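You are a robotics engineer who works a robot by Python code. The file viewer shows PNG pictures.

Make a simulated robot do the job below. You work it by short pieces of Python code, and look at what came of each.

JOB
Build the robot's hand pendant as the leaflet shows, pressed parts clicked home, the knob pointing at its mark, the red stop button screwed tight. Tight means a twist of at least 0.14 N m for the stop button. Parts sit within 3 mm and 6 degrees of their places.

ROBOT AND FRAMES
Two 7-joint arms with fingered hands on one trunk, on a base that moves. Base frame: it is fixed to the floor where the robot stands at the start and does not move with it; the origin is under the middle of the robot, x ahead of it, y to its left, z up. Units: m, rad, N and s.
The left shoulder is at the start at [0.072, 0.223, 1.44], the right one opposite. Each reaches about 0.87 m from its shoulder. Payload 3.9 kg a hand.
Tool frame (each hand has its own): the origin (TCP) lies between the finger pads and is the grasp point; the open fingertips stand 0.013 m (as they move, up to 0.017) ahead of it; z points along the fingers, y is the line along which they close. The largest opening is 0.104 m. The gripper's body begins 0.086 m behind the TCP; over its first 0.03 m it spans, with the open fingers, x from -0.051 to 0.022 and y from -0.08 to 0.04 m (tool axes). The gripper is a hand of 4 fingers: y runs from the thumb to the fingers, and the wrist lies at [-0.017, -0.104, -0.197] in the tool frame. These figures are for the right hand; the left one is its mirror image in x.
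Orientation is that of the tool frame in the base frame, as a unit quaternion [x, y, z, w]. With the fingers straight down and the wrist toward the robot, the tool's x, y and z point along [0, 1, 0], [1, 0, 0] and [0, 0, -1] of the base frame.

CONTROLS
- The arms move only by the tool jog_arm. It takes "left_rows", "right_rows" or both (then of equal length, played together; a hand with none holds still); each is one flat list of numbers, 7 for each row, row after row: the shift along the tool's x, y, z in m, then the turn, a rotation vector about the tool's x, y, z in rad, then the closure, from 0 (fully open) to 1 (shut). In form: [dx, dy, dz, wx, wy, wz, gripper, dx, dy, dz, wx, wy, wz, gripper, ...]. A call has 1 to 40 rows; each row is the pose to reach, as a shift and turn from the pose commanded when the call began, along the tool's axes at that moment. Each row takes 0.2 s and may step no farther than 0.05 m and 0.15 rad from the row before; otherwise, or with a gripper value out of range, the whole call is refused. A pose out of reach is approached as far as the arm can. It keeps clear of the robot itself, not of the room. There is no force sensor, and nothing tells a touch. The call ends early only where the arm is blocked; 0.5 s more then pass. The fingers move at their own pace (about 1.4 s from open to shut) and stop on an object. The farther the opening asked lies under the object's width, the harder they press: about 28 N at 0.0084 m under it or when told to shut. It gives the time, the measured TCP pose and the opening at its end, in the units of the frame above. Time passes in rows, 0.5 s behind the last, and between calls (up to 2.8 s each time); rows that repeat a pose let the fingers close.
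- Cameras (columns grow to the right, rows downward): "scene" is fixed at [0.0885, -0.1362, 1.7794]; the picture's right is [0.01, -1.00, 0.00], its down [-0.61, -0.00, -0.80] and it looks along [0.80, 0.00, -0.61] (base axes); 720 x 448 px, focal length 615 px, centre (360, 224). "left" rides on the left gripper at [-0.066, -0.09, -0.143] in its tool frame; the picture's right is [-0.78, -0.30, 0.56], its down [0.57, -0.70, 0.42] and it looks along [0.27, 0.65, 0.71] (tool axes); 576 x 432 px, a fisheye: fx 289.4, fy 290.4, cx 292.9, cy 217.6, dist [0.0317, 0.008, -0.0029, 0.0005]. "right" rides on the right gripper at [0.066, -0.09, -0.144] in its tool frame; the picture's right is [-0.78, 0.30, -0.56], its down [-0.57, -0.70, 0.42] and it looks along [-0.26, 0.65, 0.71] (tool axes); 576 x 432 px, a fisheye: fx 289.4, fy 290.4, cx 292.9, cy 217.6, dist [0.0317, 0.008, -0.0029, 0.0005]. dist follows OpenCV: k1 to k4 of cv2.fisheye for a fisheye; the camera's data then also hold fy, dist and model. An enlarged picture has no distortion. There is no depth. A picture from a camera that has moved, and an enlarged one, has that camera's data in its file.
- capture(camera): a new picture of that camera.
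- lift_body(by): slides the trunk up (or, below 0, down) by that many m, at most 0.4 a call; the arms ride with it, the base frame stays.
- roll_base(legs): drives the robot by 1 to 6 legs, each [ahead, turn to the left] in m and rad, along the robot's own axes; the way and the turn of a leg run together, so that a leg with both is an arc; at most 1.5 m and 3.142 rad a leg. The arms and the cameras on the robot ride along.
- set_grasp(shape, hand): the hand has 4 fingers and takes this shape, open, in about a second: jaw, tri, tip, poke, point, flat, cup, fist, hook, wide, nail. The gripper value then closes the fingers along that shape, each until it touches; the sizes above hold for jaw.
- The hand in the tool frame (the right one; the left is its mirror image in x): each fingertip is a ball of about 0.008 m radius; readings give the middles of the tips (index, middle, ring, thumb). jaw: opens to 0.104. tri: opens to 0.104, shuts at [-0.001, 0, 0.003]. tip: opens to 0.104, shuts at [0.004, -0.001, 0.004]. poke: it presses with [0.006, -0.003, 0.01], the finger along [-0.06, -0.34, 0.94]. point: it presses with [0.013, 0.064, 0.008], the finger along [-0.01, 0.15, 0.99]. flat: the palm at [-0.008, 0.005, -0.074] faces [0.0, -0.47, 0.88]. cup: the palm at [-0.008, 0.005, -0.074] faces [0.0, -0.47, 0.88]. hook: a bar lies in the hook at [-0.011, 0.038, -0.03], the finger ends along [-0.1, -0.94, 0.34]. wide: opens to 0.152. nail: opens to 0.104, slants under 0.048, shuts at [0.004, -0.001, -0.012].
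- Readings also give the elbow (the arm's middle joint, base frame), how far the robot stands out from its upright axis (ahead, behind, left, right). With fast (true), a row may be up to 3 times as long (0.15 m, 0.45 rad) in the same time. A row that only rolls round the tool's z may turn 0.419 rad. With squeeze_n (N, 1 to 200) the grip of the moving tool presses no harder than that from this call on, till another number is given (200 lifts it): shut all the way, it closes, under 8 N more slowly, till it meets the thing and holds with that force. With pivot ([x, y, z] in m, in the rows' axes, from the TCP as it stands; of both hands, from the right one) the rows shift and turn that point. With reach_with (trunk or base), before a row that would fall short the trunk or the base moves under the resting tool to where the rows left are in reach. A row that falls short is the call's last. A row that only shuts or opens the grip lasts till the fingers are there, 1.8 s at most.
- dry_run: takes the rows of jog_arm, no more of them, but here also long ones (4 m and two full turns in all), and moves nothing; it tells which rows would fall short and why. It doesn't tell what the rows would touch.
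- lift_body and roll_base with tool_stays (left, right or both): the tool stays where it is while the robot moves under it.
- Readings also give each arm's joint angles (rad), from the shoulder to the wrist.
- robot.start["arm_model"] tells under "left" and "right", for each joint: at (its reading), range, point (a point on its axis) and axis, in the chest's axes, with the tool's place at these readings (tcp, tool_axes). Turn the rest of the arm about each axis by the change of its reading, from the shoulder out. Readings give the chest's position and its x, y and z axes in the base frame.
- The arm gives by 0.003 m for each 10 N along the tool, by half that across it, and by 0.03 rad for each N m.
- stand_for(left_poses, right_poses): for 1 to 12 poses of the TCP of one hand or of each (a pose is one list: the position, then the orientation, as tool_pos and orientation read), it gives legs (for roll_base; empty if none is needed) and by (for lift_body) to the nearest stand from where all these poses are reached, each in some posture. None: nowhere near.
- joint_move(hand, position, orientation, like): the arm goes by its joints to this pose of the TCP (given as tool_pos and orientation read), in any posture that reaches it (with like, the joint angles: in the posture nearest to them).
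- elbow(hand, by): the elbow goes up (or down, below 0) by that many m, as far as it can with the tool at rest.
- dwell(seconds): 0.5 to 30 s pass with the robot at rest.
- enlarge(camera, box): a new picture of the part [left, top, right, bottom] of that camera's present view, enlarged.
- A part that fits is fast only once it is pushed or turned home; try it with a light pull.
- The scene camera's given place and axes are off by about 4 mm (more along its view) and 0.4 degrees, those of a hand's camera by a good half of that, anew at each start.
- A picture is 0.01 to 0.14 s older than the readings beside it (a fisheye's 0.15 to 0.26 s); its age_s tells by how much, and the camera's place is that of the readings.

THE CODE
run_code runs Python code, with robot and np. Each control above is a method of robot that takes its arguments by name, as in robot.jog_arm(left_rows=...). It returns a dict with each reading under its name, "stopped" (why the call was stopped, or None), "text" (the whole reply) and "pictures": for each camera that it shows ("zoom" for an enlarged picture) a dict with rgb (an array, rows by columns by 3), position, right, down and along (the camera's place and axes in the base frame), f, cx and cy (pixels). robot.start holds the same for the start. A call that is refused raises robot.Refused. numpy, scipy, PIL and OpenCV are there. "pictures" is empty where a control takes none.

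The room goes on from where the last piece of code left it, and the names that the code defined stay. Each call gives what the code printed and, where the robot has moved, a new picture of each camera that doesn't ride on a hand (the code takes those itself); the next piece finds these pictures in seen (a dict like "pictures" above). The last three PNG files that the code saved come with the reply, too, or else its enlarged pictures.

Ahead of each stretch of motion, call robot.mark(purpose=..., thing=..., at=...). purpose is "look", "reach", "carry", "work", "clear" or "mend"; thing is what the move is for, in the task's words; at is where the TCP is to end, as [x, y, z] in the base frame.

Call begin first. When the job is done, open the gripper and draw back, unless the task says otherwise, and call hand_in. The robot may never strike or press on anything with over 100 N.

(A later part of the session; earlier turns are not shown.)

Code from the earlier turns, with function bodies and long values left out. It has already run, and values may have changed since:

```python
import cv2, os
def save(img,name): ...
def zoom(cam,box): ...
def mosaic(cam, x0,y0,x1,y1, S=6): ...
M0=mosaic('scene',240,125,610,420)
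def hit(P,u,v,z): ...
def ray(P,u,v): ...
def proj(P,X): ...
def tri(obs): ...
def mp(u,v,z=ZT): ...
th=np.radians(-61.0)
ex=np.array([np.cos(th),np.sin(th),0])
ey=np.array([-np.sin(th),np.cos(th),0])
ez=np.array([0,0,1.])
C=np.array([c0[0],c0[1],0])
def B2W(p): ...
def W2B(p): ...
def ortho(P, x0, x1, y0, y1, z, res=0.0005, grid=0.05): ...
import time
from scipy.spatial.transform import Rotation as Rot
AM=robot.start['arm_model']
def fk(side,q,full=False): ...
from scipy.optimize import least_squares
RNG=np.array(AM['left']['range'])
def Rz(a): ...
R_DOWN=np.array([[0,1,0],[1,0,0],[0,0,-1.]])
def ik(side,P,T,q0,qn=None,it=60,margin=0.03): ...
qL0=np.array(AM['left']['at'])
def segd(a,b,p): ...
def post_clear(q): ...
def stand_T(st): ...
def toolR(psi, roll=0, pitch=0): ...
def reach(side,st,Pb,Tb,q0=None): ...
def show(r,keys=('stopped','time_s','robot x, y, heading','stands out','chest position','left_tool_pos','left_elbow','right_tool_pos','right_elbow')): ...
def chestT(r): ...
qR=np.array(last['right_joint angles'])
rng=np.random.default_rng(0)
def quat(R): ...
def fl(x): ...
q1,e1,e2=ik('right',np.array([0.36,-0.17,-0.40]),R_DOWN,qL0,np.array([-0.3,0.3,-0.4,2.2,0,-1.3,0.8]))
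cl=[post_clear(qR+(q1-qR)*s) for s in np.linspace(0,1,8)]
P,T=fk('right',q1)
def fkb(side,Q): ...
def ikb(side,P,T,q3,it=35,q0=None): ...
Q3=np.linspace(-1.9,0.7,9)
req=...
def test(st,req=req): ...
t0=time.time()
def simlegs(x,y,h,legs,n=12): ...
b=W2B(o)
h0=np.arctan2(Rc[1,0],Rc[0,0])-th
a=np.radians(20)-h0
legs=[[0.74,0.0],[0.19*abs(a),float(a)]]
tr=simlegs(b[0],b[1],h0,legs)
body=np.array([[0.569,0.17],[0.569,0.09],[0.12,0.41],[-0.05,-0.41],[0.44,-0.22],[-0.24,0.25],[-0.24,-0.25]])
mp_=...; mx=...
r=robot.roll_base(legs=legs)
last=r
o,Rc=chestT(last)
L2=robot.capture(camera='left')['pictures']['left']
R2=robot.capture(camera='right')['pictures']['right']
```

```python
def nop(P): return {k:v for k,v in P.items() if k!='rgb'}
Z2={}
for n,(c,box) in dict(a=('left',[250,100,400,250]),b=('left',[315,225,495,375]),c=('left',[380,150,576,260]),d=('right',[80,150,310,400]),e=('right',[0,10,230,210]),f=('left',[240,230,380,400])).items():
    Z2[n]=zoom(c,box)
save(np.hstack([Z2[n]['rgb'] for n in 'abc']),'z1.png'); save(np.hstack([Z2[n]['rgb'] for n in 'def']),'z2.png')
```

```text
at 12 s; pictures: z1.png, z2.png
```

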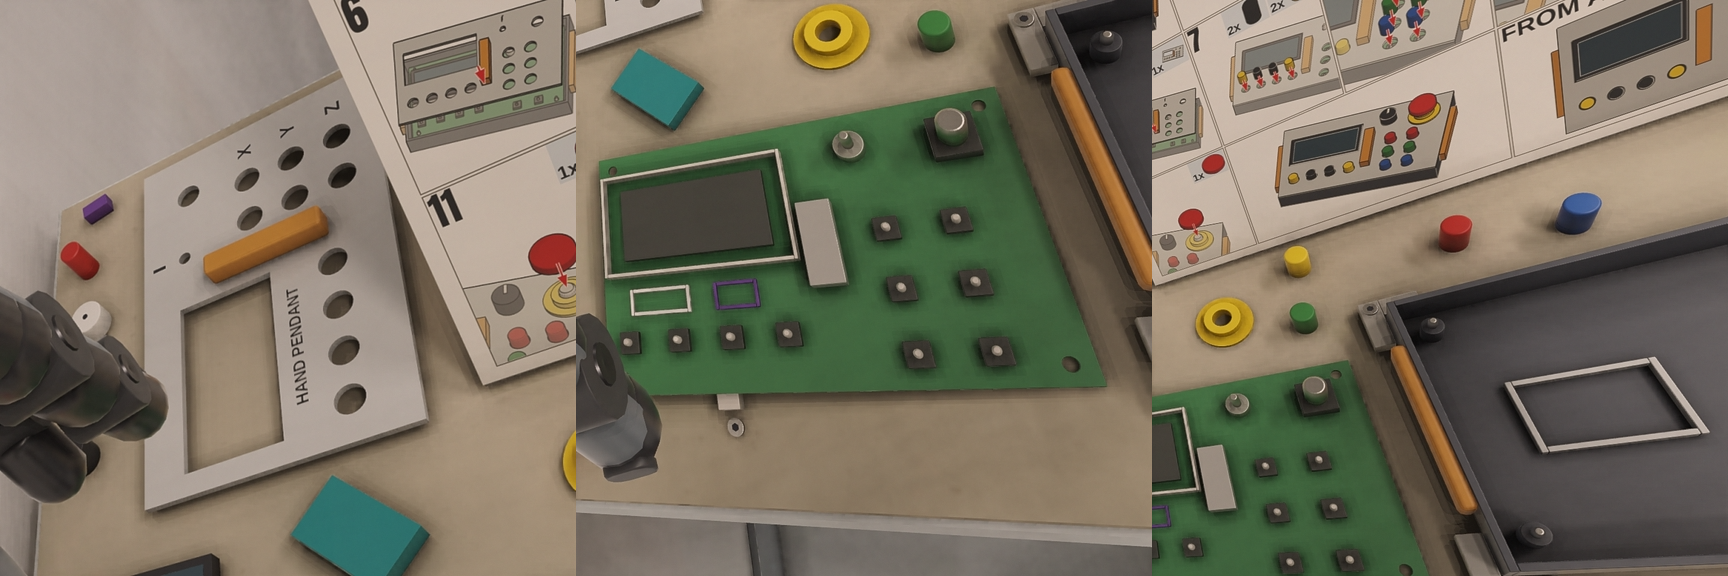

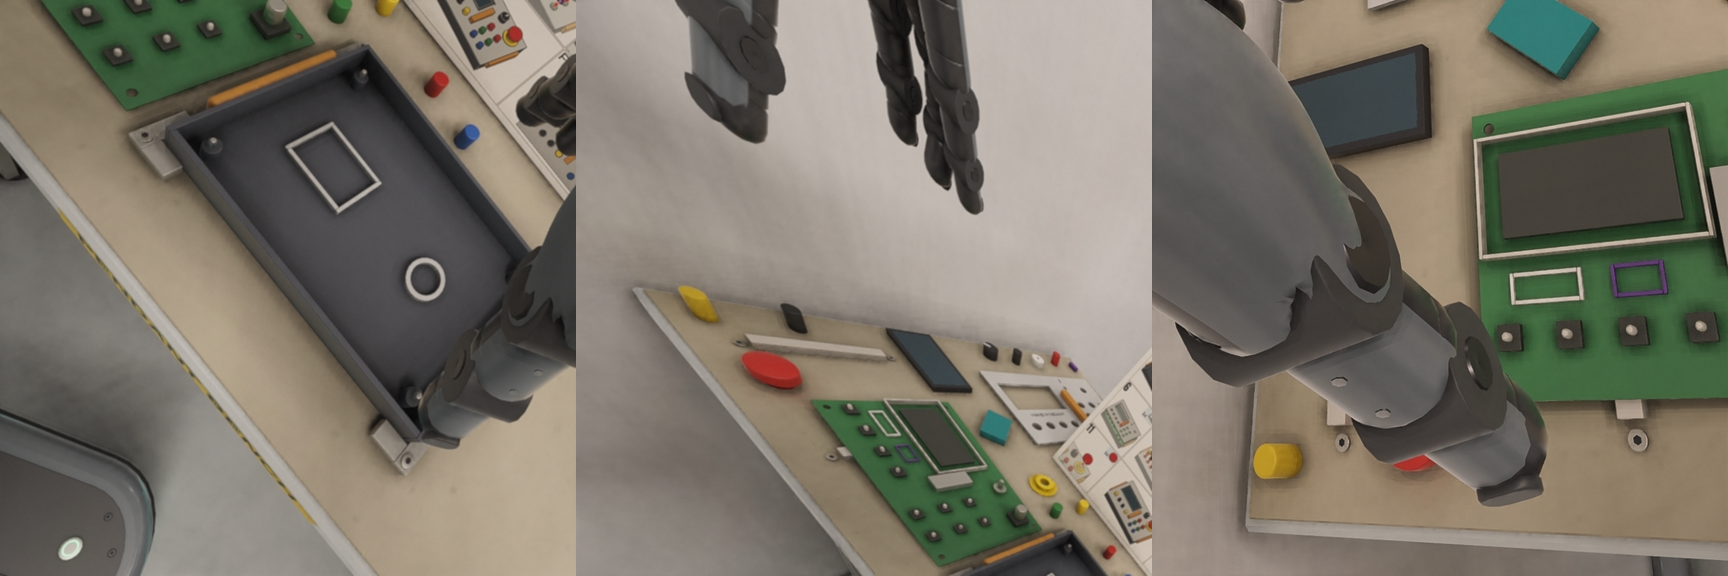

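```python
def tiles(cam,x0,y0,x1,y1,size=96):
    out=[]
    nx=max(1,int(np.ceil((x1-x0-size)/(size*0.85)))+1); ny=max(1,int(np.ceil((y1-y0-size)/(size*0.85)))+1)
    for x in np.linspace(x0,max(x0,x1-size),nx):
        for y in np.linspace(y0,max(y0,y1-size),ny):
            out.append(zoom(cam,[x,y,x+size,y+size]))
    return out
def virt(T,X,half,npx=600,up=None):
    """virtual pinhole view from tiles T, looking at world point X, half = half width in m"""
    c=T[0]['position']; a=np.asarray(X)-c; D=np.linalg.norm(a); a=a/D
    up=ez+0.3*ex if up is None else up
    r=np.cross(a,up); r/=np.linalg.norm(r); d=np.cross(a,r); f=npx/2/half*D
    u,v=np.meshgrid(np.arange(npx)-npx/2,np.arange(npx)-npx/2)
    dirs=a+u[...,None]/f*r+v[...,None]/f*d
    return dict(rgb=sample(T,c+dirs),position=c,right=r,down=d,along=a,f=f,cx=npx/2,cy=npx/2)
def sample(T,X):
    out=np.zeros(X.shape[:2]+(3,),np.uint8); best=np.zeros(X.shape[:2])
    for P in T:
        uv=(proj(P,X)-0.5).astype(np.float32); h,w=P['rgb'].shape[:2]
        m=np.minimum(np.minimum(uv[...,0],w-1-uv[...,0]),np.minimum(uv[...,1],h-1-uv[...,1]))
        m=np.where(((X-P['position'])@P['along'])>0,m,-1)
        if P.get('model')=='fisheye': m=np.minimum(m,1.0)
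        sel=m>best
        if sel.any():
            im=cv2.remap(P['rgb'],uv[...,0],uv[...,1],cv2.INTER_CUBIC); out[sel]=im[sel]; best[sel]=m[sel]
    return out
t0=time.time()
TL2=tiles('left',240,100,576,400)+[L2]; TR2=tiles('right',20,60,320,400)+[R2]
print(len(TL2),len(TR2),time.time()-t0,[round(p['f']) for p in TL2])
M0c=dict(M0); M0c['cx']+=0.5; M0c['cy']+=0.5
TS0=[M0c]
rd2=last
def orth(T,x0,x1,y0,y1,z,res=0.00025,grid=0.02):
    xs=np.arange(x1,x0,-res); ys=np.arange(y1,y0,-res)
    X=C+xs[:,None,None]*ex+ys[None,:,None]*ey+z*ez
    im=np.ascontiguousarray(sample(T,X))
    if grid:
        for gx in np.arange(np.ceil(x0/grid)*grid,x1,grid):
            r=int(round((x1-gx)/res)); cv2.line(im,(0,r),(8,r),(255,0,0),1); cv2.putText(im,'%d'%round(gx*1000),(10,r+4),0,0.4,(255,0,0),1)
        for gy in np.arange(np.ceil(y0/grid)*grid,y1,grid):
            c=int(round((y1-gy)/res)); cv2.line(im,(c,0),(c,8),(255,0,0),1); cv2.putText(im,'%d'%round(gy*1000),(c-16,20),0,0.4,(255,0,0),1)
    return im
V={}
V['Lp']=virt(TL2,B2W([0.12,-0.27,0.835]),0.15,1100,up=ex)
V['Rc']=virt(TR2,B2W([0.135,-0.53,0.84]),0.16,1100,up=ex)
V['Lc']=virt(TL2,B2W([0.135,-0.48,0.84]),0.14,1100,up=ex)
for n in V: save(V[n]['rgb'],n+'.png')
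```

```text
17 17 57.71823287010193 [1618, 1705, 1626, 1383, 1511, 1598, 1517, 1264, 1172, 1284, 1178, 1013, 759, 864, 765, 618, 289]
at 12 s; pictures: Lp.png, Rc.png, Lc.png
```

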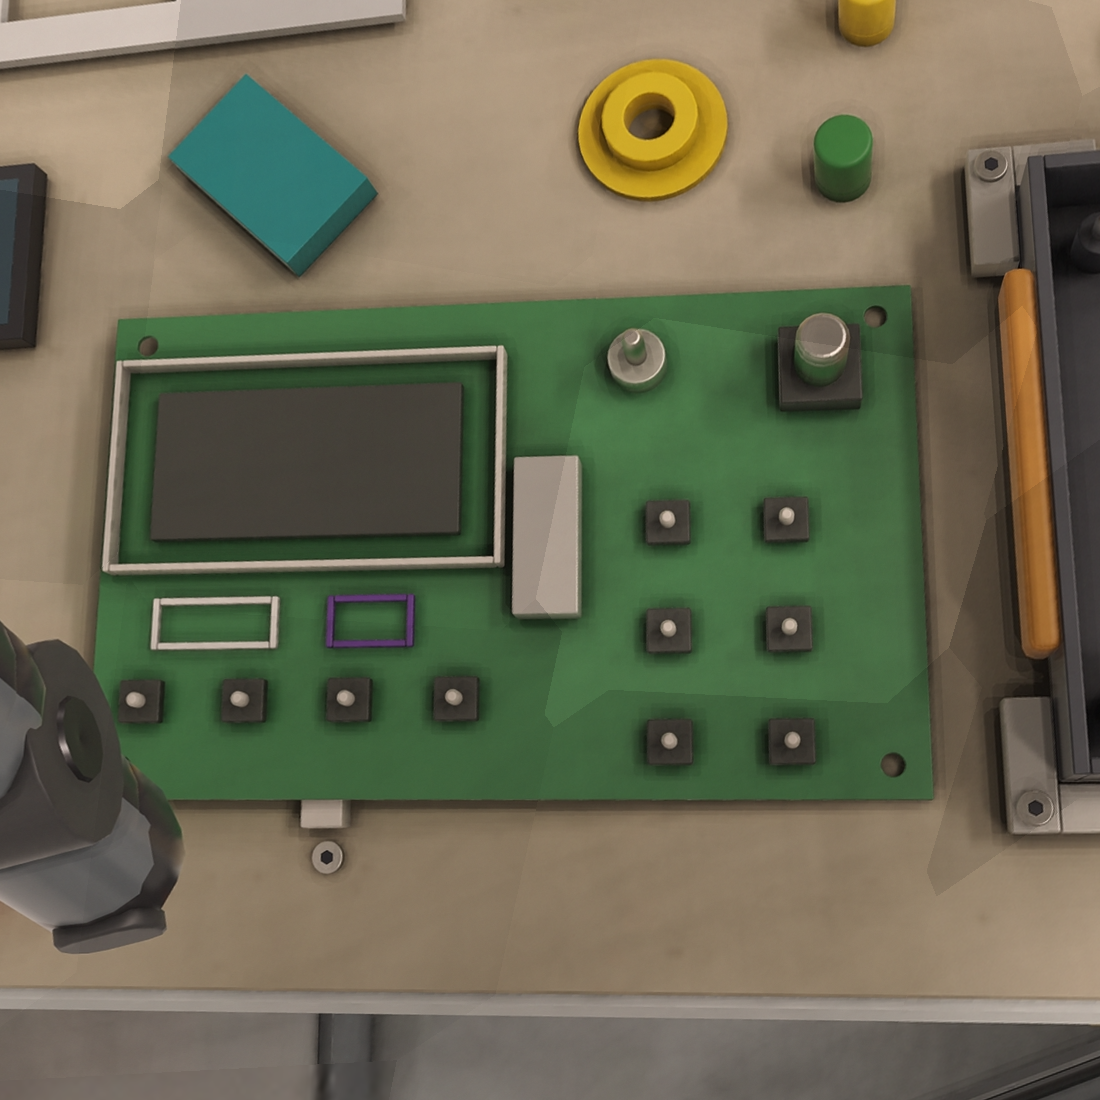

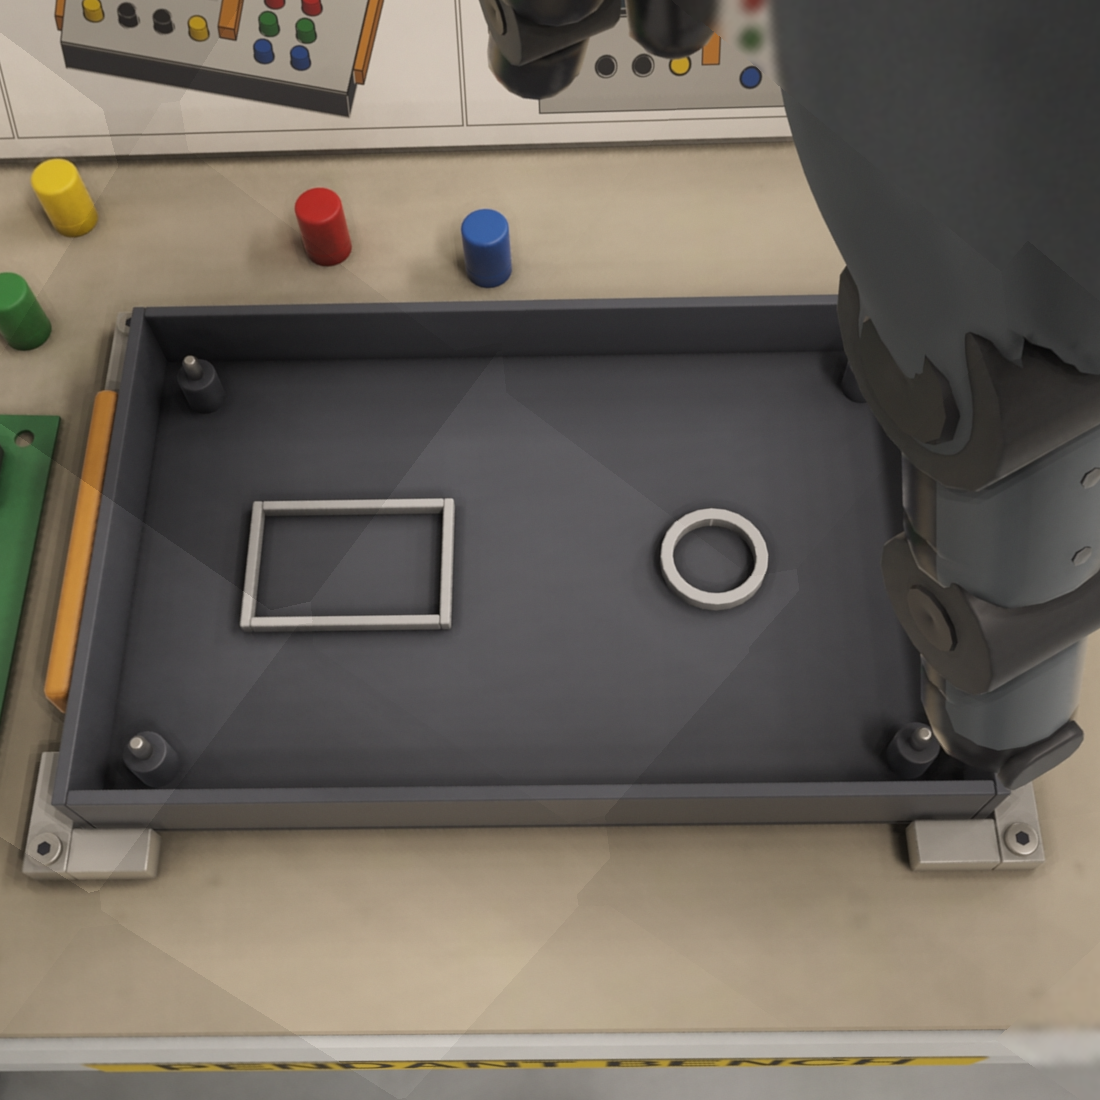

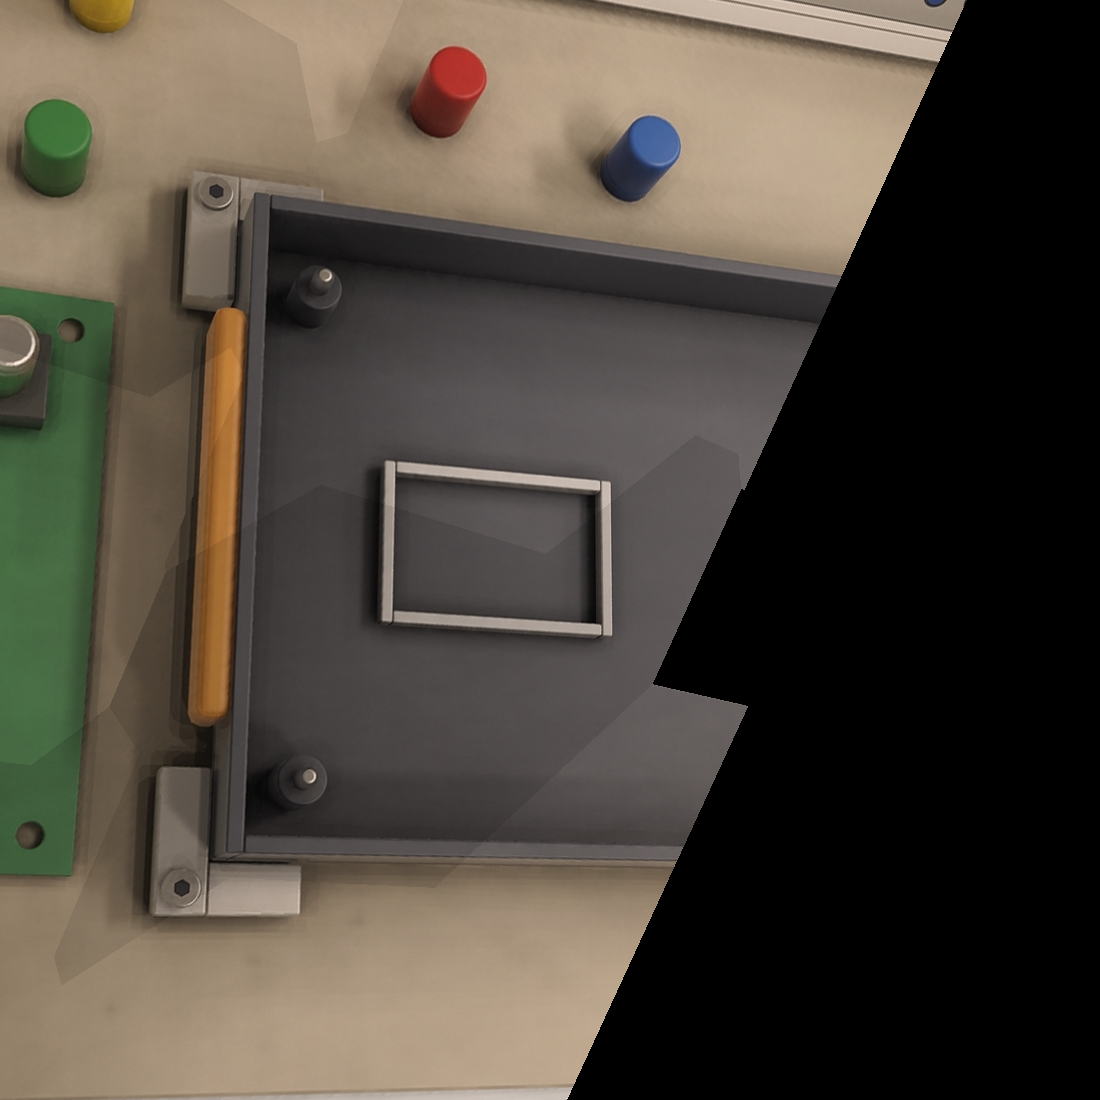

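```python
V['Sp']=virt(TS0,B2W([0.13,-0.25,0.835]),0.15,1100,up=ez)
V['Sc']=virt(TS0,B2W([0.135,-0.53,0.84]),0.16,1100,up=ez)
V['Rp']=virt(TR2,B2W([0.14,-0.29,0.835]),0.14,1100,up=ez)
for n in ('Sp','Sc','Rp'): save(V[n]['rgb'],n+'.png')
```

```text
at 12 s; pictures: Sp.png, Sc.png, Rp.png
```

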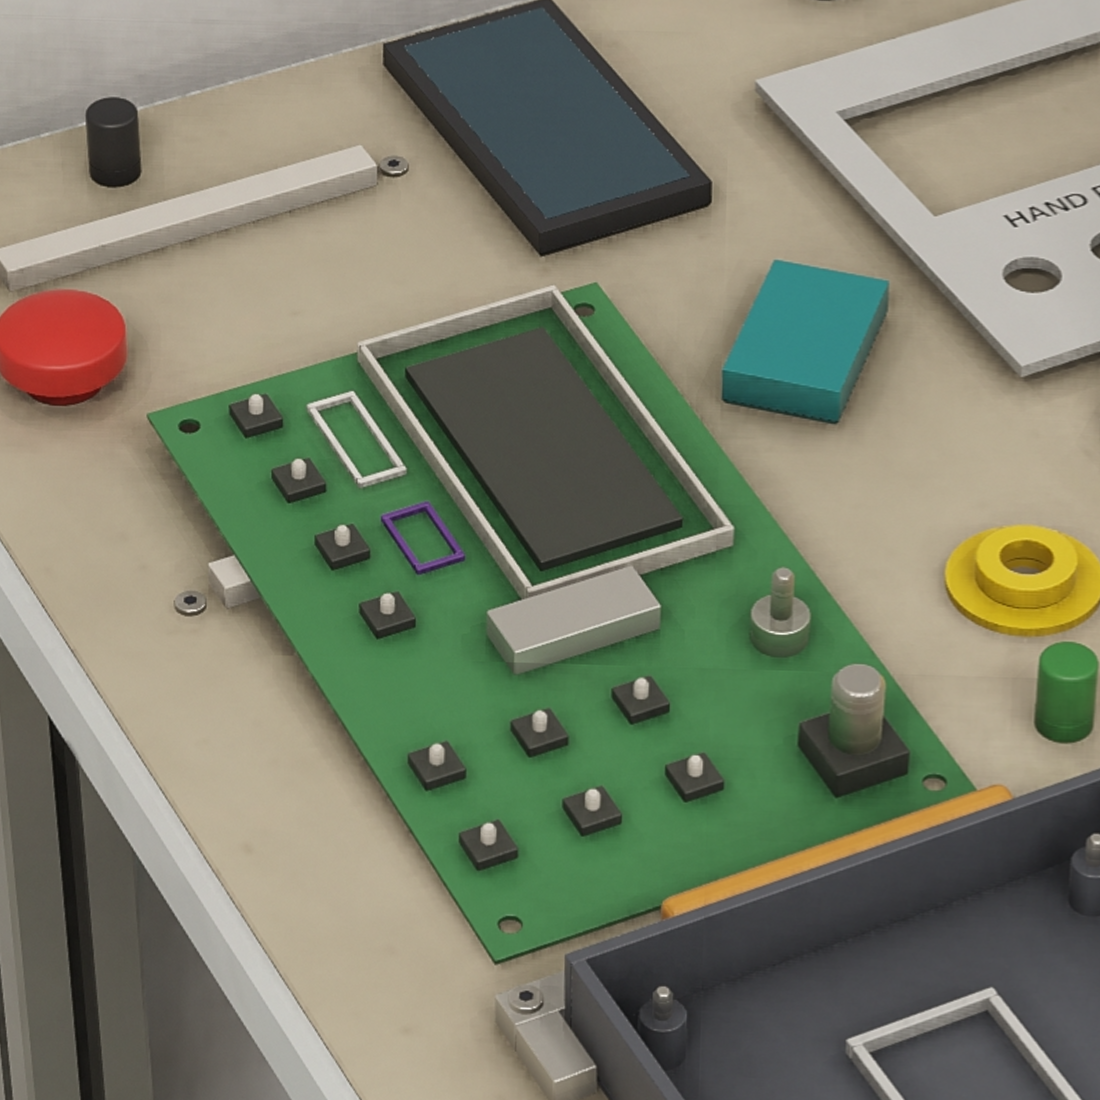

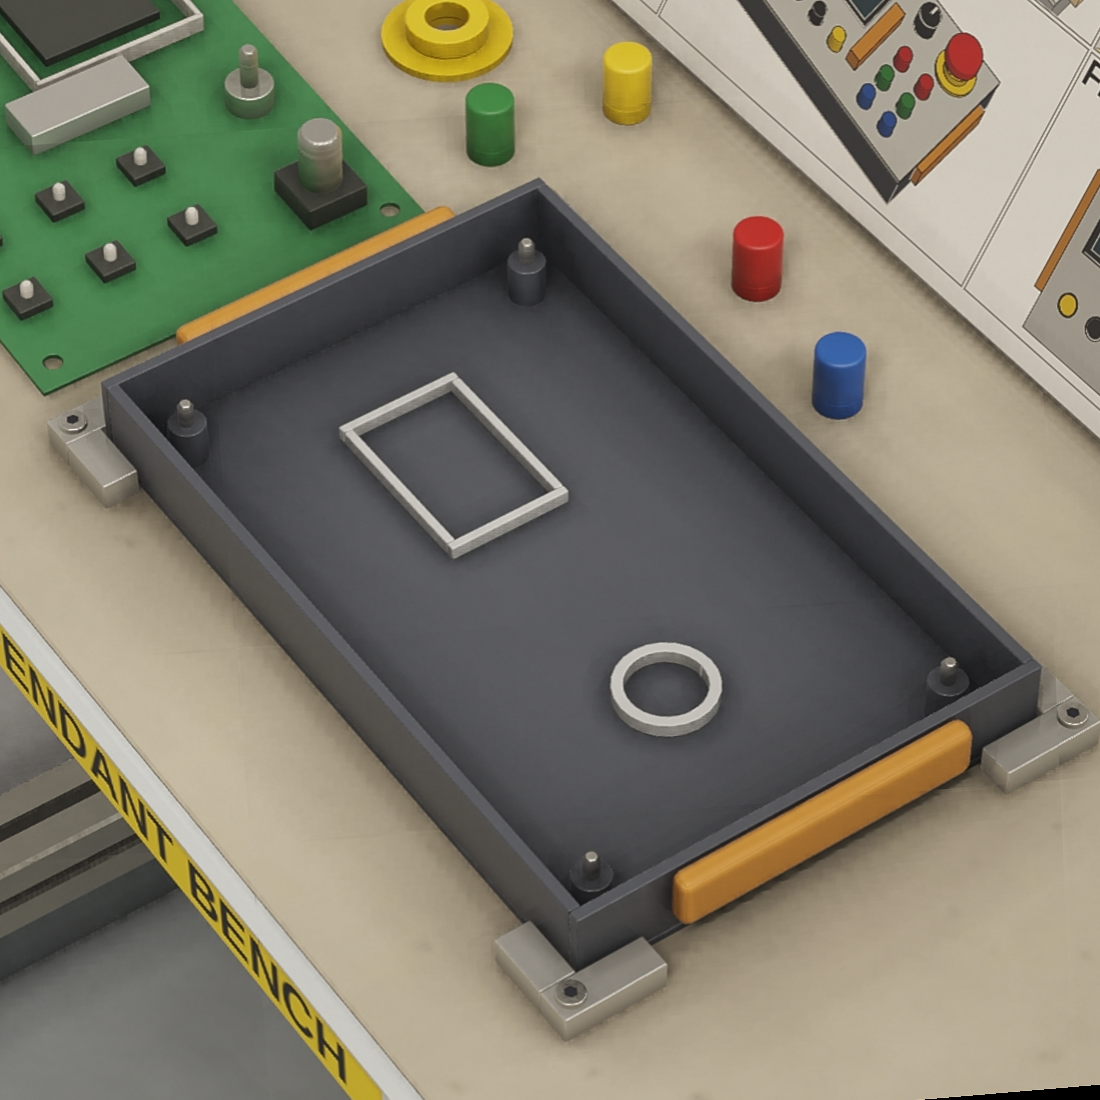

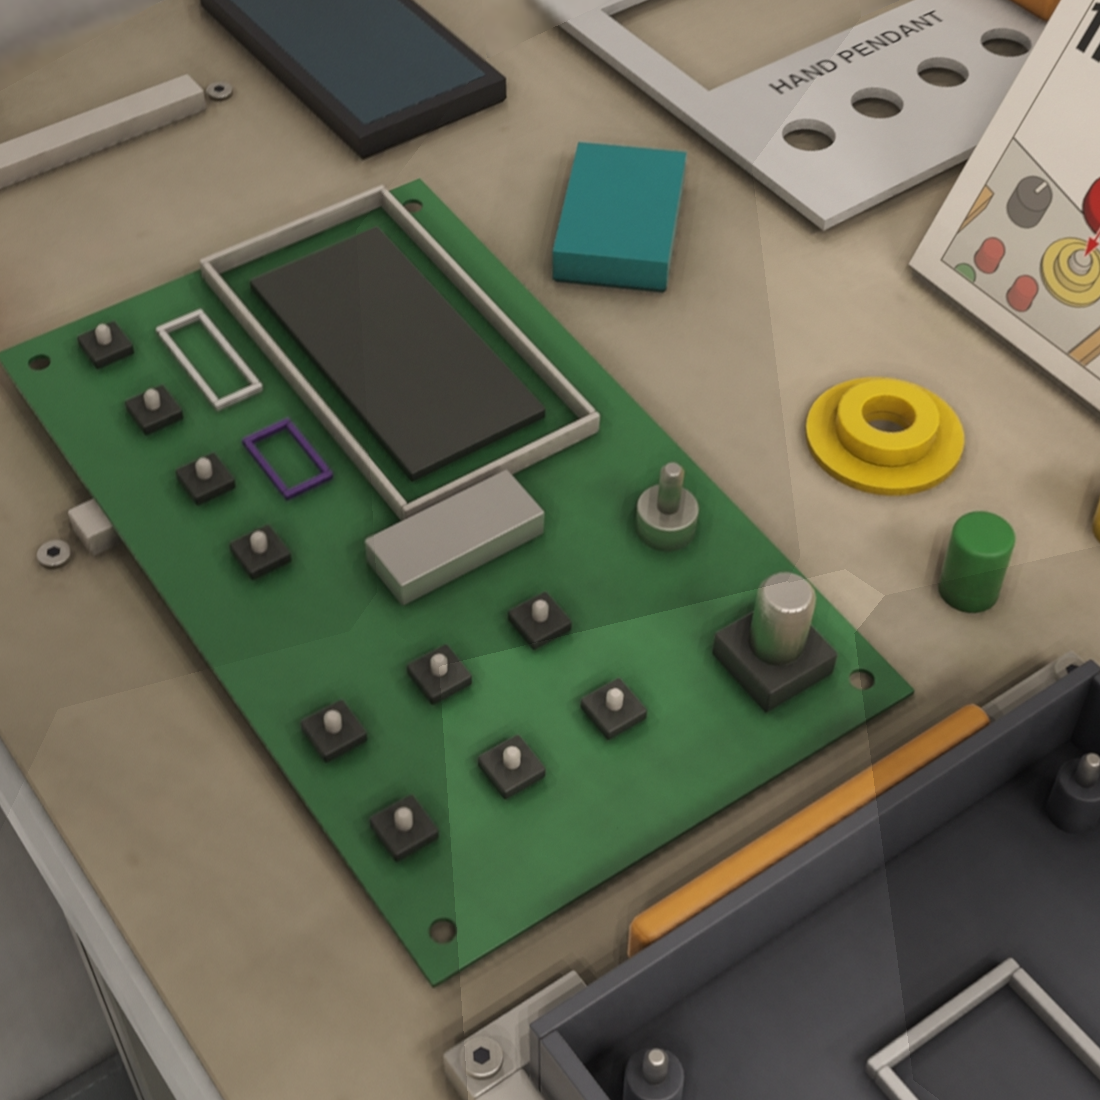

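```python
OBS={
'Lp':dict(hFL=(148,346),hFR=(875,316),hNR=(893,764),cFL=(118,319),cFR=(910,286),cNR=(933,798),s1=(135,700),s2=(239,699),s3=(345,698),s4=(453,697),xL=(667,518),xR=(787,516),yL=(668,628),yR=(789,626),zL=(669,740),zR=(792,740),shaft=(632,337),stud=(823,336),gFL=(514,457),gFR=(579,456),gNR=(579,614),gNL=(512,614),dFL=(118,361),dFR=(506,346),dNR=(502,566),dNL=(103,571),wFL=(154,598),wFR=(279,596),wNR=(277,647),wNL=(151,649),uFL=(328,595),uFR=(414,594),uNR=(413,646),uNL=(326,647),scr=(326,857),fFL=(991,164),fNL=(1035,807),batF=(246,74),batL=(168,158),batN=(293,262),batR=(371,178),batNb=(299,277),batRb=(378,194),collar=(650,118),green=(843,141)),
'Rc':dict(pFL=(191,361),pNL=(137,743),pNR=(924,734),fNL=(44,848),fNR=(1022,838),rFL=(133,308),rNL=(52,805),bFL=(252,501),bFR=(454,498),bNR=(451,627),bNL=(240,628),ring=(714,556),red=(319,207),blue=(485,228),yellow=(56,178),hFR=(24,438)),
'Lc':dict(pFL=(325,275),pNL=(309,776),fFL=(217,191),fNL=(182,888),rFL=(256,194),rNL=(227,852),bFL=(385,461),bFR=(611,482),bNR=(612,635),bNL=(381,622),red=(458,71),blue=(655,139),green=(58,127),hFR=(71,330),hNR=(30,835),cFR=(114,303),cNR=(71,876)),
'Sp':dict(hNL=(189,426),hFL=(584,310),hFR=(934,783),hNR=(510,925),cNL=(147,414),cFL=(597,283),cNR=(496,962),s1=(256,399),s2=(299,464),s3=(342,530),s4=(387,598),xL=(641,682),xR=(695,759),yL=(540,714),yR=(593,793),zL=(436,748),zR=(488,827),shaft=(784,575),stud=(858,683),gFL=(627,567),gFR=(660,603),gNR=(517,653),gNL=(487,615),dFL=(556,285),dFR=(734,529),dNR=(527,592),dNL=(358,344),wFL=(352,392),wFR=(406,468),wNR=(360,482),wNL=(307,405),uFL=(427,502),uFR=(465,555),uNR=(419,570),uNL=(381,516),scr=(189,602),scr2=(394,164),fNL=(525,996),batF=(888,282),batL=(775,261),batN=(723,371),batR=(837,393),batNb=(722,399),batRb=(836,421),collar=(1026,554),green=(1067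,662),dispNR=(541,233),dispFR=(711,181),dispNRb=(542,255),covNR=(1023,369),hole1=(1031,274)),
'Sc':dict(pFL=(526,244),pNL=(185,405),pNR=(591,857),fNL=(72,419),fNR=(571,991),rFL=(540,178),rNL=(101,385),bFL=(454,372),bFR=(568,492),bNR=(453,551),bNL=(339,429),ring=(666,685),red=(758,234),blue=(840,351),yellow=(627,58),green=(490,100),hFR=(390,210),hNR=(52,362)),
'Rp':dict(hNL=(39,362),hFR=(861,679),hNR=(442,930),cFL=(420,179),cFR=(914,690),cNR=(434,984),s1=(103,328),s2=(152,393),s3=(204,463),s4=(259,536),xL=(540,605),xR=(615,694),yL=(439,659),yR=(512,752),zL=(332,715),zR=(403,814),shaft=(672,471),stud=(787,594),gFL=(507,470),gFR=(544,511),gNR=(402,586),gNL=(365,540),dFL=(383,185),dFR=(600,415),dNR=(404,510),dNL=(200,261),wFL=(201,310),wFR=(262,385),wNR=(218,406),wNL=(156,328),uFL=(289,419),uFR=(333,472),uNR=(287,495),uNL=(243,440),scr=(53,552),scr2=(219,90),fNL=(481,1055),batF=(686,152),batL=(578,143),batN=(553,251),batR=(667,262),batNb=(553,279),batRb=(666,291),collar=(888,412),green=(982,535),dispNR=(360,133),dispFR=(506,77),dispNRb=(364,157),covNR=(825,220),hole1=(808,135),pNL=(656,1057),pFL=(1089,761),rNL=(531,1027),bFL=(1012,958),bNL=(866,1063))}
def corr(P,x):
    Q=dict(P); R=Rot.from_rotvec(x[3:6]).as_matrix()
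    Q['position']=P['position']+x[:3]
    for k in('right','down','along'): Q[k]=R@P[k]
    return Q
names=sorted({n for o_ in OBS.values() for n in o_ if len({v[0] for v in OBS if n in OBS[v]})>=2})
X0=np.array([tri([(V[v],*OBS[v][n]) for v in OBS if n in OBS[v]])[0] for n in names])
cams='SLR'; sig={'S':[.003]*3+[.005]*3,'L':[.0017]*3+[.003]*3,'R':[.0017]*3+[.003]*3}
def res(x):
    X=x[18:].reshape(-1,3); out=[]
    for v in OBS:
        i=cams.index(v[0]); P=corr(V[v],x[6*i:6*i+6]); ns=[n for n in OBS[v] if n in names]
        out.append(((proj(P,X[[names.index(n) for n in ns]])-np.array([OBS[v][n] for n in ns]))/0.8).ravel())
    for i,c in enumerate(cams): out.append(x[6*i:6*i+6]/sig[c])
    g=lambda n:X[names.index(n)]
    for a_,b_ in [('pFL','pNL'),('pNL','pNR'),('fFL','fNL'),('fNL','fNR'),('red','blue'),('green','blue'),('yellow','green'),('scr','scr2'),('batNb','dispNRb'),('rFL','rNL')]:
        out.append([(g(a_)[2]-g(b_)[2])/0.0003])
    return np.concatenate(out)
sol=least_squares(res,np.r_[np.zeros(18),X0.ravel()],loss='soft_l1',x_scale=0.001)
print(np.sqrt(np.mean(sol.fun**2)),np.abs(sol.fun).max()); print(sol.x[:18].reshape(3,6))
PT={n:sol.x[18:].reshape(-1,3)[i] for i,n in enumerate(names)}
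CORR={c:sol.x[6*i:6*i+6] for i,c in enumerate(cams)}
for n in names: print(n,(W2B(PT[n])*1000).round(1),end=' | ')
```

```text
Traceback (most recent call last):
  File "code20", line 26, in <module>
    sol=least_squares(res,np.r_[np.zeros(18),X0.ravel()],loss='soft_l1',x_scale=0.001)
  File "code20", line 24, in res
    out.append([(g(a_)[2]-g(b_)[2])/0.0003])
                 ~^^^^
  File "code20", line 22, in <lambda>
    g=lambda n:X[names.index(n)]
                 ~~~~~~~~~~~^^^
ValueError: 'fFL' is not in list
at 12 s; pictures: none, as the robot has not moved
```

```python
def res(x):
    X=x[18:].reshape(-1,3); out=[]
    for v in OBS:
        i=cams.index(v[0]); P=corr(V[v],x[6*i:6*i+6]); ns=[n for n in OBS[v] if n in names]
        out.append(((proj(P,X[[names.index(n) for n in ns]])-np.array([OBS[v][n] for n in ns]))/0.8).ravel())
    for i,c in enumerate(cams): out.append(x[6*i:6*i+6]/sig[c])
    g=lambda n:X[names.index(n)]
    for a_,b_ in [('pFL','pNL'),('pNL','pNR'),('fNL','fNR'),('red','blue'),('green','blue'),('yellow','green'),('scr','scr2'),('batNb','dispNRb'),('rFL','rNL')]:
        out.append([(g(a_)[2]-g(b_)[2])/0.0003])
    return np.concatenate(out)
sol=least_squares(res,np.r_[np.zeros(18),X0.ravel()],loss='soft_l1',x_scale=0.001)
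print(np.sqrt(np.mean(sol.fun**2)),np.abs(sol.fun).max()); print(sol.x[:18].reshape(3,6))
PT={n:sol.x[18:].reshape(-1,3)[i] for i,n in enumerate(names)}
CORR={c:sol.x[6*i:6*i+6] for i,c in enumerate(cams)}
for n in names: print(n,(W2B(PT[n])*1000).round(1),end=' | ')
```

```text
0.8155838864039918 5.976666327337341
[[-0.0009 -0.0007 -0.0019  0.0033 -0.0046  0.0012]
 [ 0.0008 -0.0012 -0.0009  0.0031  0.0008  0.0009]
 [-0.0005  0.0017  0.002  -0.0012 -0.001  -0.0011]]
bFL [ 157.6 -438.1  830.1] | bFR [ 157.7 -499.7  830. ] | bNL [ 115.7 -438.1  829.5] | bNR [ 116.3 -499.9  829.3] | batF [ 272.1 -175.2  834.1] | batL [ 247.4 -150.8  833.2] | batN [ 208.4 -193.3  836.3] | batNb [ 209.7 -190.5  823.1] | batR [ 232.9 -216.4  836.2] | batRb [ 233.9 -214.9  824. ] | blue [ 252.3 -508.2  843. ] | cFL [ 195.9 -137.9  833.7] | cFR [ 193.6 -369.2  823.4] | cNR [  53.  -368.2  822.9] | collar [ 246.9 -298.5  832.8] | covNR [ 291.1 -221.4  828.1] | dFL [ 179.9 -142.9  841.7] | dFR [ 178.5 -257.4  836.7] | dNL [ 117.6 -142.   841. ] | dNR [ 115.7 -256.9  837.3] | dispFR [ 249.8 -105.9  831.9] | dispNR [ 192.5 -107.2  833.2] | dispNRb [ 193.7 -105.8  823.1] | fNL [  49.8 -392.3  833.6] | fNR [  51.  -655.6  833.7] | gFL [ 145.9 -260.   837.1] | gFR [ 145.1 -278.4  838.4] | gNL [ 102.4 -259.5  836.3] | gNR [ 102.  -278.   837.1] | green [ 228.7 -352.2  843.1] | hFL [ 186.6 -148.3  834.2] | hFR [ 185.2 -359.3  823.4] | hNL [  62.4 -148.6  835.4] | hNR [  61.6 -358.5  823.7] | hole1 [ 313.9 -186.   829.9] | pFL [ 198.4 -417.7  846.6] | pNL [  75.  -418.1  846.7] | pNR [  75.7 -629.5  846.9] | rFL [ 215.9 -399.2  850.7] | rNL [  57.1 -399.8  850.5] | red [ 262.6 -452.1  842.9] | ring [ 137.3 -578.6  830. ] | s1 [  80.5 -155.3  843.6] | s2 [  80.4 -184.8  841.8] | s3 [  80.2 -214.4  840.1]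 | s4 [  80.1 -244.   838.6] | scr [  38.2 -204.2  822.3] | scr2 [173.5 -44.2 822.3] | shaft [ 173.8 -294.8  850.2] | stud [ 169.3 -344.8  853.5] | uFL [ 109.8 -206.1  833. ] | uFR [ 109.3 -231.1  833.2] | uNL [  95.4 -206.2  833.2] | uNR [  95.2 -231.1  833.1] | wFL [ 110.  -155.3  835.6] | wFR [ 109.4 -192.6  835.4] | wNL [  95.6 -155.6  836.3] | wNR [  95.4 -192.7  835.3] | xL [ 127.5 -301.9  835.7] | xR [ 127.2 -333.8  834.2] | yL [  97.6 -301.7  835.9] | yR [  97.6 -333.3  833.8] | yellow [ 276.4 -361.4  843.2] | zL [  67.8 -301.4  835.7] | zR [  67.6 -333.1  833.9] |
at 12 s; pictures: none, as the robot has not moved
```

```python
req2=[q for q in req if q[0] not in('yel75','pcb90')]+[('hid1',.52,-.28,.84,-45),('hid2',.52,-.36,.84,-75),('hid3',.52,-.45,.84,-90)]
print([q[0] for q in req2])
for h in (0,-15):
  for xs in (-0.10,-0.15,-0.2):
    for ys in (-0.52,-0.57):
      for cz in (1.33,1.40,1.47):
        print((xs,ys,h,cz),test((xs,ys,h,cz),req2))
```

```text
['purple', 'red', 'buzz', 'knob', 'disp', 'blk', 'yel', 'stop', 'pcb0', 'cov', 'covhi', 'covP', 'pcbP', 'cL', 'cLhi', 'cR', 'cR2', 'cR3', 'hid1', 'hid2', 'hid3']
(-0.1, -0.52, 0, 1.33) [9 5 4 4 3 1 1 0 1 3 3 4 3 4 0 3 3 3 9 9 8]
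(-0.1, -0.52, 0, 1.4) [8 9 6 4 4 3 1 0 2 5 3 4 4 4 1 4 3 3 9 5 0]
(-0.1, -0.52, 0, 1.47) [0 9 9 6 4 3 3 3 3 7 6 5 4 5 2 4 3 4 0 0 0]
(-0.1, -0.57, 0, 1.33) [9 9 9 4 4 2 2 1 1 9 6 4 4 4 0 4 3 3 9 8 9]
(-0.1, -0.57, 0, 1.4) [0 9 9 9 4 4 5 4 3 7 9 5 4 4 2 4 3 4 9 0 0]
(-0.1, -0.57, 0, 1.47) [0 0 9 9 4 6 5 6 6 6 7 5 4 5 5 4 3 4 0 0 0]
(-0.15, -0.52, 0, 1.33) [8 9 5 4 3 2 1 0 2 5 4 4 3 4 0 4 3 3 9 0 0]
(-0.15, -0.52, 0, 1.4) [0 9 9 5 4 3 3 2 2 9 5 5 4 4 1 4 3 3 0 0 0]
(-0.15, -0.52, 0, 1.47) [0 0 4 9 5 4 3 3 3 7 8 5 4 5 2 4 3 4 0 0 0]
(-0.15, -0.57, 0, 1.33) [0 9 9 6 4 3 2 1 2 9 9 5 4 4 0 4 3 3 8 0 0]
(-0.15, -0.57, 0, 1.4) [0 4 9 9 5 4 4 4 3 8 8 5 4 5 4 4 3 4 0 0 0]
(-0.15, -0.57, 0, 1.47) [0 0 0 9 5 6 6 6 7 7 7 5 4 5 5 4 4 4 0 0 0]
(-0.2, -0.52, 0, 1.33) [0 9 9 4 3 2 2 1 2 9 5 5 4 4 0 4 3 3 0 0 0]
(-0.2, -0.52, 0, 1.4) [0 0 9 6 4 3 3 2 2 8 9 5 4 4 1 4 3 3 0 0 0]
(-0.2, -0.52, 0, 1.47) [0 0 0 9 5 4 3 3 3 0 8 5 4 5 4 4 3 4 0 0 0]
(-0.2, -0.57, 0, 1.33) [0 3 9 9 4 3 3 3 2 9 9 5 4 4 0 4 3 3 0 0 0]
(-0.2, -0.57, 0, 1.4) [0 0 1 9 5 5 4 4 4 8 9 5 4 5 5 5 4 4 0 0 0]
(-0.2, -0.57, 0, 1.47) [0 0 0 9 6 7 6 7 7 0 8 5 5 5 5 5 4 4 0 0 0]
(-0.1, -0.52, -15, 1.33) [6 5 3 3 2 0 0 0 0 3 3 4 4 4 0 4 2 3 9 9 9]
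(-0.1, -0.52, -15, 1.4) [7 9 7 4 3 1 0 0 1 5 3 5 4 4 2 4 3 4 9 9 8]
(-0.1, -0.52, -15, 1.47) [0 9 9 5 3 4 2 2 4 6 6 5 4 5 4 4 4 4 9 0 0]
(-0.1, -0.57, -15, 1.33) [9 9 9 8 2 1 0 0 5 6 6 4 4 4 0 4 1 3 9 9 8]
(-0.1, -0.57, -15, 1.4) [6 9 9 8 4 2 1 0 5 5 6 5 4 4 4 4 4 4 9 9 9]
(-0.1, -0.57, -15, 1.47) [0 9 8 7 4 4 2 1 7 5 5 5 5 5 4 5 4 4 9 0 0]
(-0.15, -0.52, -15, 1.33) [9 9 5 3 2 1 0 0 0 5 3 5 4 4 0 4 2 3 9 8 8]
(-0.15, -0.52, -15, 1.4) [0 9 9 4 3 2 1 0 1 7 5 5 4 4 2 4 4 4 9 6 0]
(-0.15, -0.52, -15, 1.47) [0 5 9 8 3 4 3 3 4 6 7 5 5 5 5 5 4 4 0 0 0]
(-0.15, -0.57, -15, 1.33) [8 9 9 9 3 1 1 0 5 6 7 5 4 4 0 4 4 4 9 9 8]
(-0.15, -0.57, -15, 1.4) [0 9 9 8 3 4 2 2 7 6 6 5 4 5 5 5 4 4 9 0 0]
(-0.15, -0.57, -15, 1.47) [0 0 8 8 4 5 3 3 7 5 6 6 5 5 5 5 4 4 0 0 0]
(-0.2, -0.52, -15, 1.33) [0 9 9 3 2 2 0 0 1 8 5 5 4 4 0 5 4 4 9 0 0]
(-0.2, -0.52, -15, 1.4) [0 9 9 6 3 3 1 2 1 7 8 5 4 5 3 5 4 4 0 0 0]
(-0.2, -0.52, -15, 1.47) [0 0 0 9 4 4 4 4 5 6 7 6 5 5 5 5 4 4 0 0 0]
(-0.2, -0.57, -15, 1.33) [0 9 9 9 3 2 1 1 7 7 8 6 4 5 0 5 4 4 9 0 0]
(-0.2, -0.57, -15, 1.4) [0 0 9 9 4 5 2 4 7 6 7 6 5 5 5 5 4 4 0 0 0]
(-0.2, -0.57, -15, 1.47) [0 0 0 8 5 5 4 5 7 7 6 5 5 5 5 5 4 4 0 0 0]
at 12 s; pictures: none, as the robot has not moved
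```

```python
qR=np.array(last['right_joint angles']); o,Rc=chestT(last)
HB=np.array([[x,y,z] for x in(-0.051,0.025) for y in(-0.069,0.075) for z in(-0.129,0.012)])
for qh in ([-1.05,0.3,-0.2,1.45,0,-0.4,0.3],[-1.05,0.25,-0.1,1.3,0,-0.5,0.3],[-1.05,0.3,-0.15,1.6,0,-0.8,0.3]):
    qh=np.array(qh); P,T,pts,_=fk('right',qh,True); print(qh,P,T[:,2],pts[3],pts[5])
    for s in np.linspace(0,1,9):
        P,T=fk('right',qR+(qh-qR)*s); hb=np.array([W2B(o+Rc@(P+T@h_)) for h_ in HB])
        d=np.min(np.hypot(np.maximum(-hb[:,0],0),np.maximum(hb[:,2]-0.85,0)))
        print('  ',round(s,2),W2B(o+Rc@P).round(3),round(d,3))
```

```text
[-1.05  0.3  -0.2   1.45  0.   -0.4   0.3 ] [-0.1089 -0.3606 -0.6917] [-0.5966  0.0187 -0.8024] [-0.1843 -0.2643 -0.1535] [-0.0761 -0.356  -0.4709]
   0.0 [ 0.075 -0.567  1.039] 0.177
   0.12 [ 0.062 -0.595  0.982] 0.113
   0.25 [ 0.04  -0.63   0.927] 0.052
   0.38 [ 0.008 -0.671  0.876] 0.0
   0.5 [-0.034 -0.716  0.831] 0.0
   0.62 [-0.086 -0.765  0.794] 0.01
   0.75 [-0.147 -0.815  0.766] 0.014
   0.88 [-0.217 -0.865  0.75 ] 0.079
   1.0 [-0.294 -0.913  0.746] 0.152
[-1.05  0.25 -0.1   1.3   0.   -0.5   0.3 ] [-0.2086 -0.39   -0.6844] [-0.7545  0.0511 -0.6544] [-0.1836 -0.2534 -0.157 ] [-0.1269 -0.3766 -0.477 ]
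   0.0 [ 0.075 -0.567  1.039] 0.177
   0.12 [ 0.063 -0.604  0.975] 0.104
   0.25 [ 0.039 -0.65   0.913] 0.035
   0.38 [ 0.001 -0.702  0.858] 0.0
   0.5 [-0.051 -0.758  0.811] 0.0
   0.62 [-0.116 -0.816  0.775] 0.0
   0.75 [-0.193 -0.874  0.752] 0.051
   0.88 [-0.28  -0.928  0.744] 0.134
   1.0 [-0.376 -0.976  0.753] 0.228
[-1.05  0.3  -0.15  1.6   0.   -0.8   0.3 ] [-0.1133 -0.3819 -0.6533] [-0.7688  0.0131 -0.6393] [-0.1841 -0.2658 -0.1533] [-0.0286 -0.367  -0.4472]
   0.0 [ 0.075 -0.567  1.039] 0.177
   0.12 [ 0.061 -0.603  0.987] 0.116
   0.25 [ 0.038 -0.644  0.937] 0.058
   0.38 [ 0.006 -0.689  0.892] 0.005
   0.5 [-0.036 -0.737  0.852] 0.0
   0.62 [-0.087 -0.788  0.821] 0.017
   0.75 [-0.147 -0.838  0.798] 0.015
   0.88 [-0.215 -0.888  0.786] 0.068
   1.0 [-0.29  -0.934  0.784] 0.139
at 12 s; pictures: none, as the robot has not moved
```

```python
def tabclear(q,o,Rc):
    P,T=fk('right',q); hb=((o+(P+HB@T.T)@Rc.T)-C)@np.array([ex,ey,ez]).T
    return np.min(np.hypot(np.maximum(-hb[:,0],0),np.maximum(hb[:,2]-0.835,0)))
best=[]
for i in range(6000):
    qh=np.array([rng.uniform(-1.1,-0.95),rng.uniform(0.2,0.6),rng.uniform(-0.5,0.2),rng.uniform(1.6,2.4),rng.uniform(-0.6,0.4),rng.uniform(-1.7,-0.6),rng.uniform(0,0.9)])
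    P,T,pts,_=fk('right',qh,True)
    if not(P[0]<0.0 and -0.48<P[1]<-0.3 and pts[5][1]>-0.44): continue
    c=min(tabclear(qR+(qh-qR)*s,o,Rc) for s in np.linspace(0,1,10))
    best.append((round(c,3),qh,P,T[:,2],pts[3],pts[5]))
best.sort(key=lambda b:-b[0])
for b in best[:8]: print(*b)
```

```text
0.085 [-1.0764  0.2454  0.1011  2.2292 -0.2345 -1.5621  0.5096] [-0.0023 -0.4715 -0.4392] [-0.8086 -0.034  -0.5874] [-0.1885 -0.2559 -0.1493] [ 0.1088 -0.3935 -0.2619]
0.074 [-1.0858  0.3437 -0.0838  2.15   -0.4502 -1.5723  0.7282] [-0.0031 -0.4633 -0.4522] [-0.8277 -0.1857 -0.5295] [-0.1901 -0.2771 -0.1403] [ 0.1092 -0.3495 -0.2964]
0.067 [-1.096   0.5491  0.0228  2.282   0.2526 -1.6748  0.148 ] [-0.0132 -0.4283 -0.4407] [-0.9136 -0.0961 -0.3952] [-0.1839 -0.3341 -0.1156] [ 0.1238 -0.3993 -0.2668]
0.062 [-1.0989  0.2723 -0.0699  2.1317 -0.436  -1.4927  0.464 ] [-0.0153 -0.4536 -0.4647] [-0.8536 -0.2266 -0.469 ] [-0.1923 -0.2567 -0.143 ] [ 0.099  -0.3487 -0.3042]
0.062 [-1.0879  0.5465 -0.4697  2.2243 -0.1272 -1.6969  0.1657] [-0.0589 -0.3244 -0.4722] [-0.8907 -0.3756 -0.2561] [-0.1873 -0.3205 -0.1208] [ 0.0901 -0.2583 -0.3196]
0.062 [-1.0684  0.222   0.0497  2.1067 -0.3691 -1.4193  0.648 ] [-0.005  -0.4779 -0.4747] [-0.775  -0.0933 -0.6251] [-0.1866 -0.2485 -0.1535] [ 0.0963 -0.3827 -0.3001]
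0.061 [-1.0449  0.398  -0.2478  2.2072 -0.2209 -1.6534  0.1061] [-0.0043 -0.3854 -0.4694] [-0.8744 -0.3358 -0.3502] [-0.1829 -0.2903 -0.1462] [ 0.1247 -0.3079 -0.3045]
0.06 [-1.0765  0.2625 -0.0891  2.0715 -0.5268 -1.4729  0.7791] [-0.0067 -0.4568 -0.4794] [-0.8003 -0.1821 -0.5713] [-0.1884 -0.2552 -0.1495] [ 0.0988 -0.3419 -0.3197]
at 12 s; pictures: none, as the robot has not moved
```

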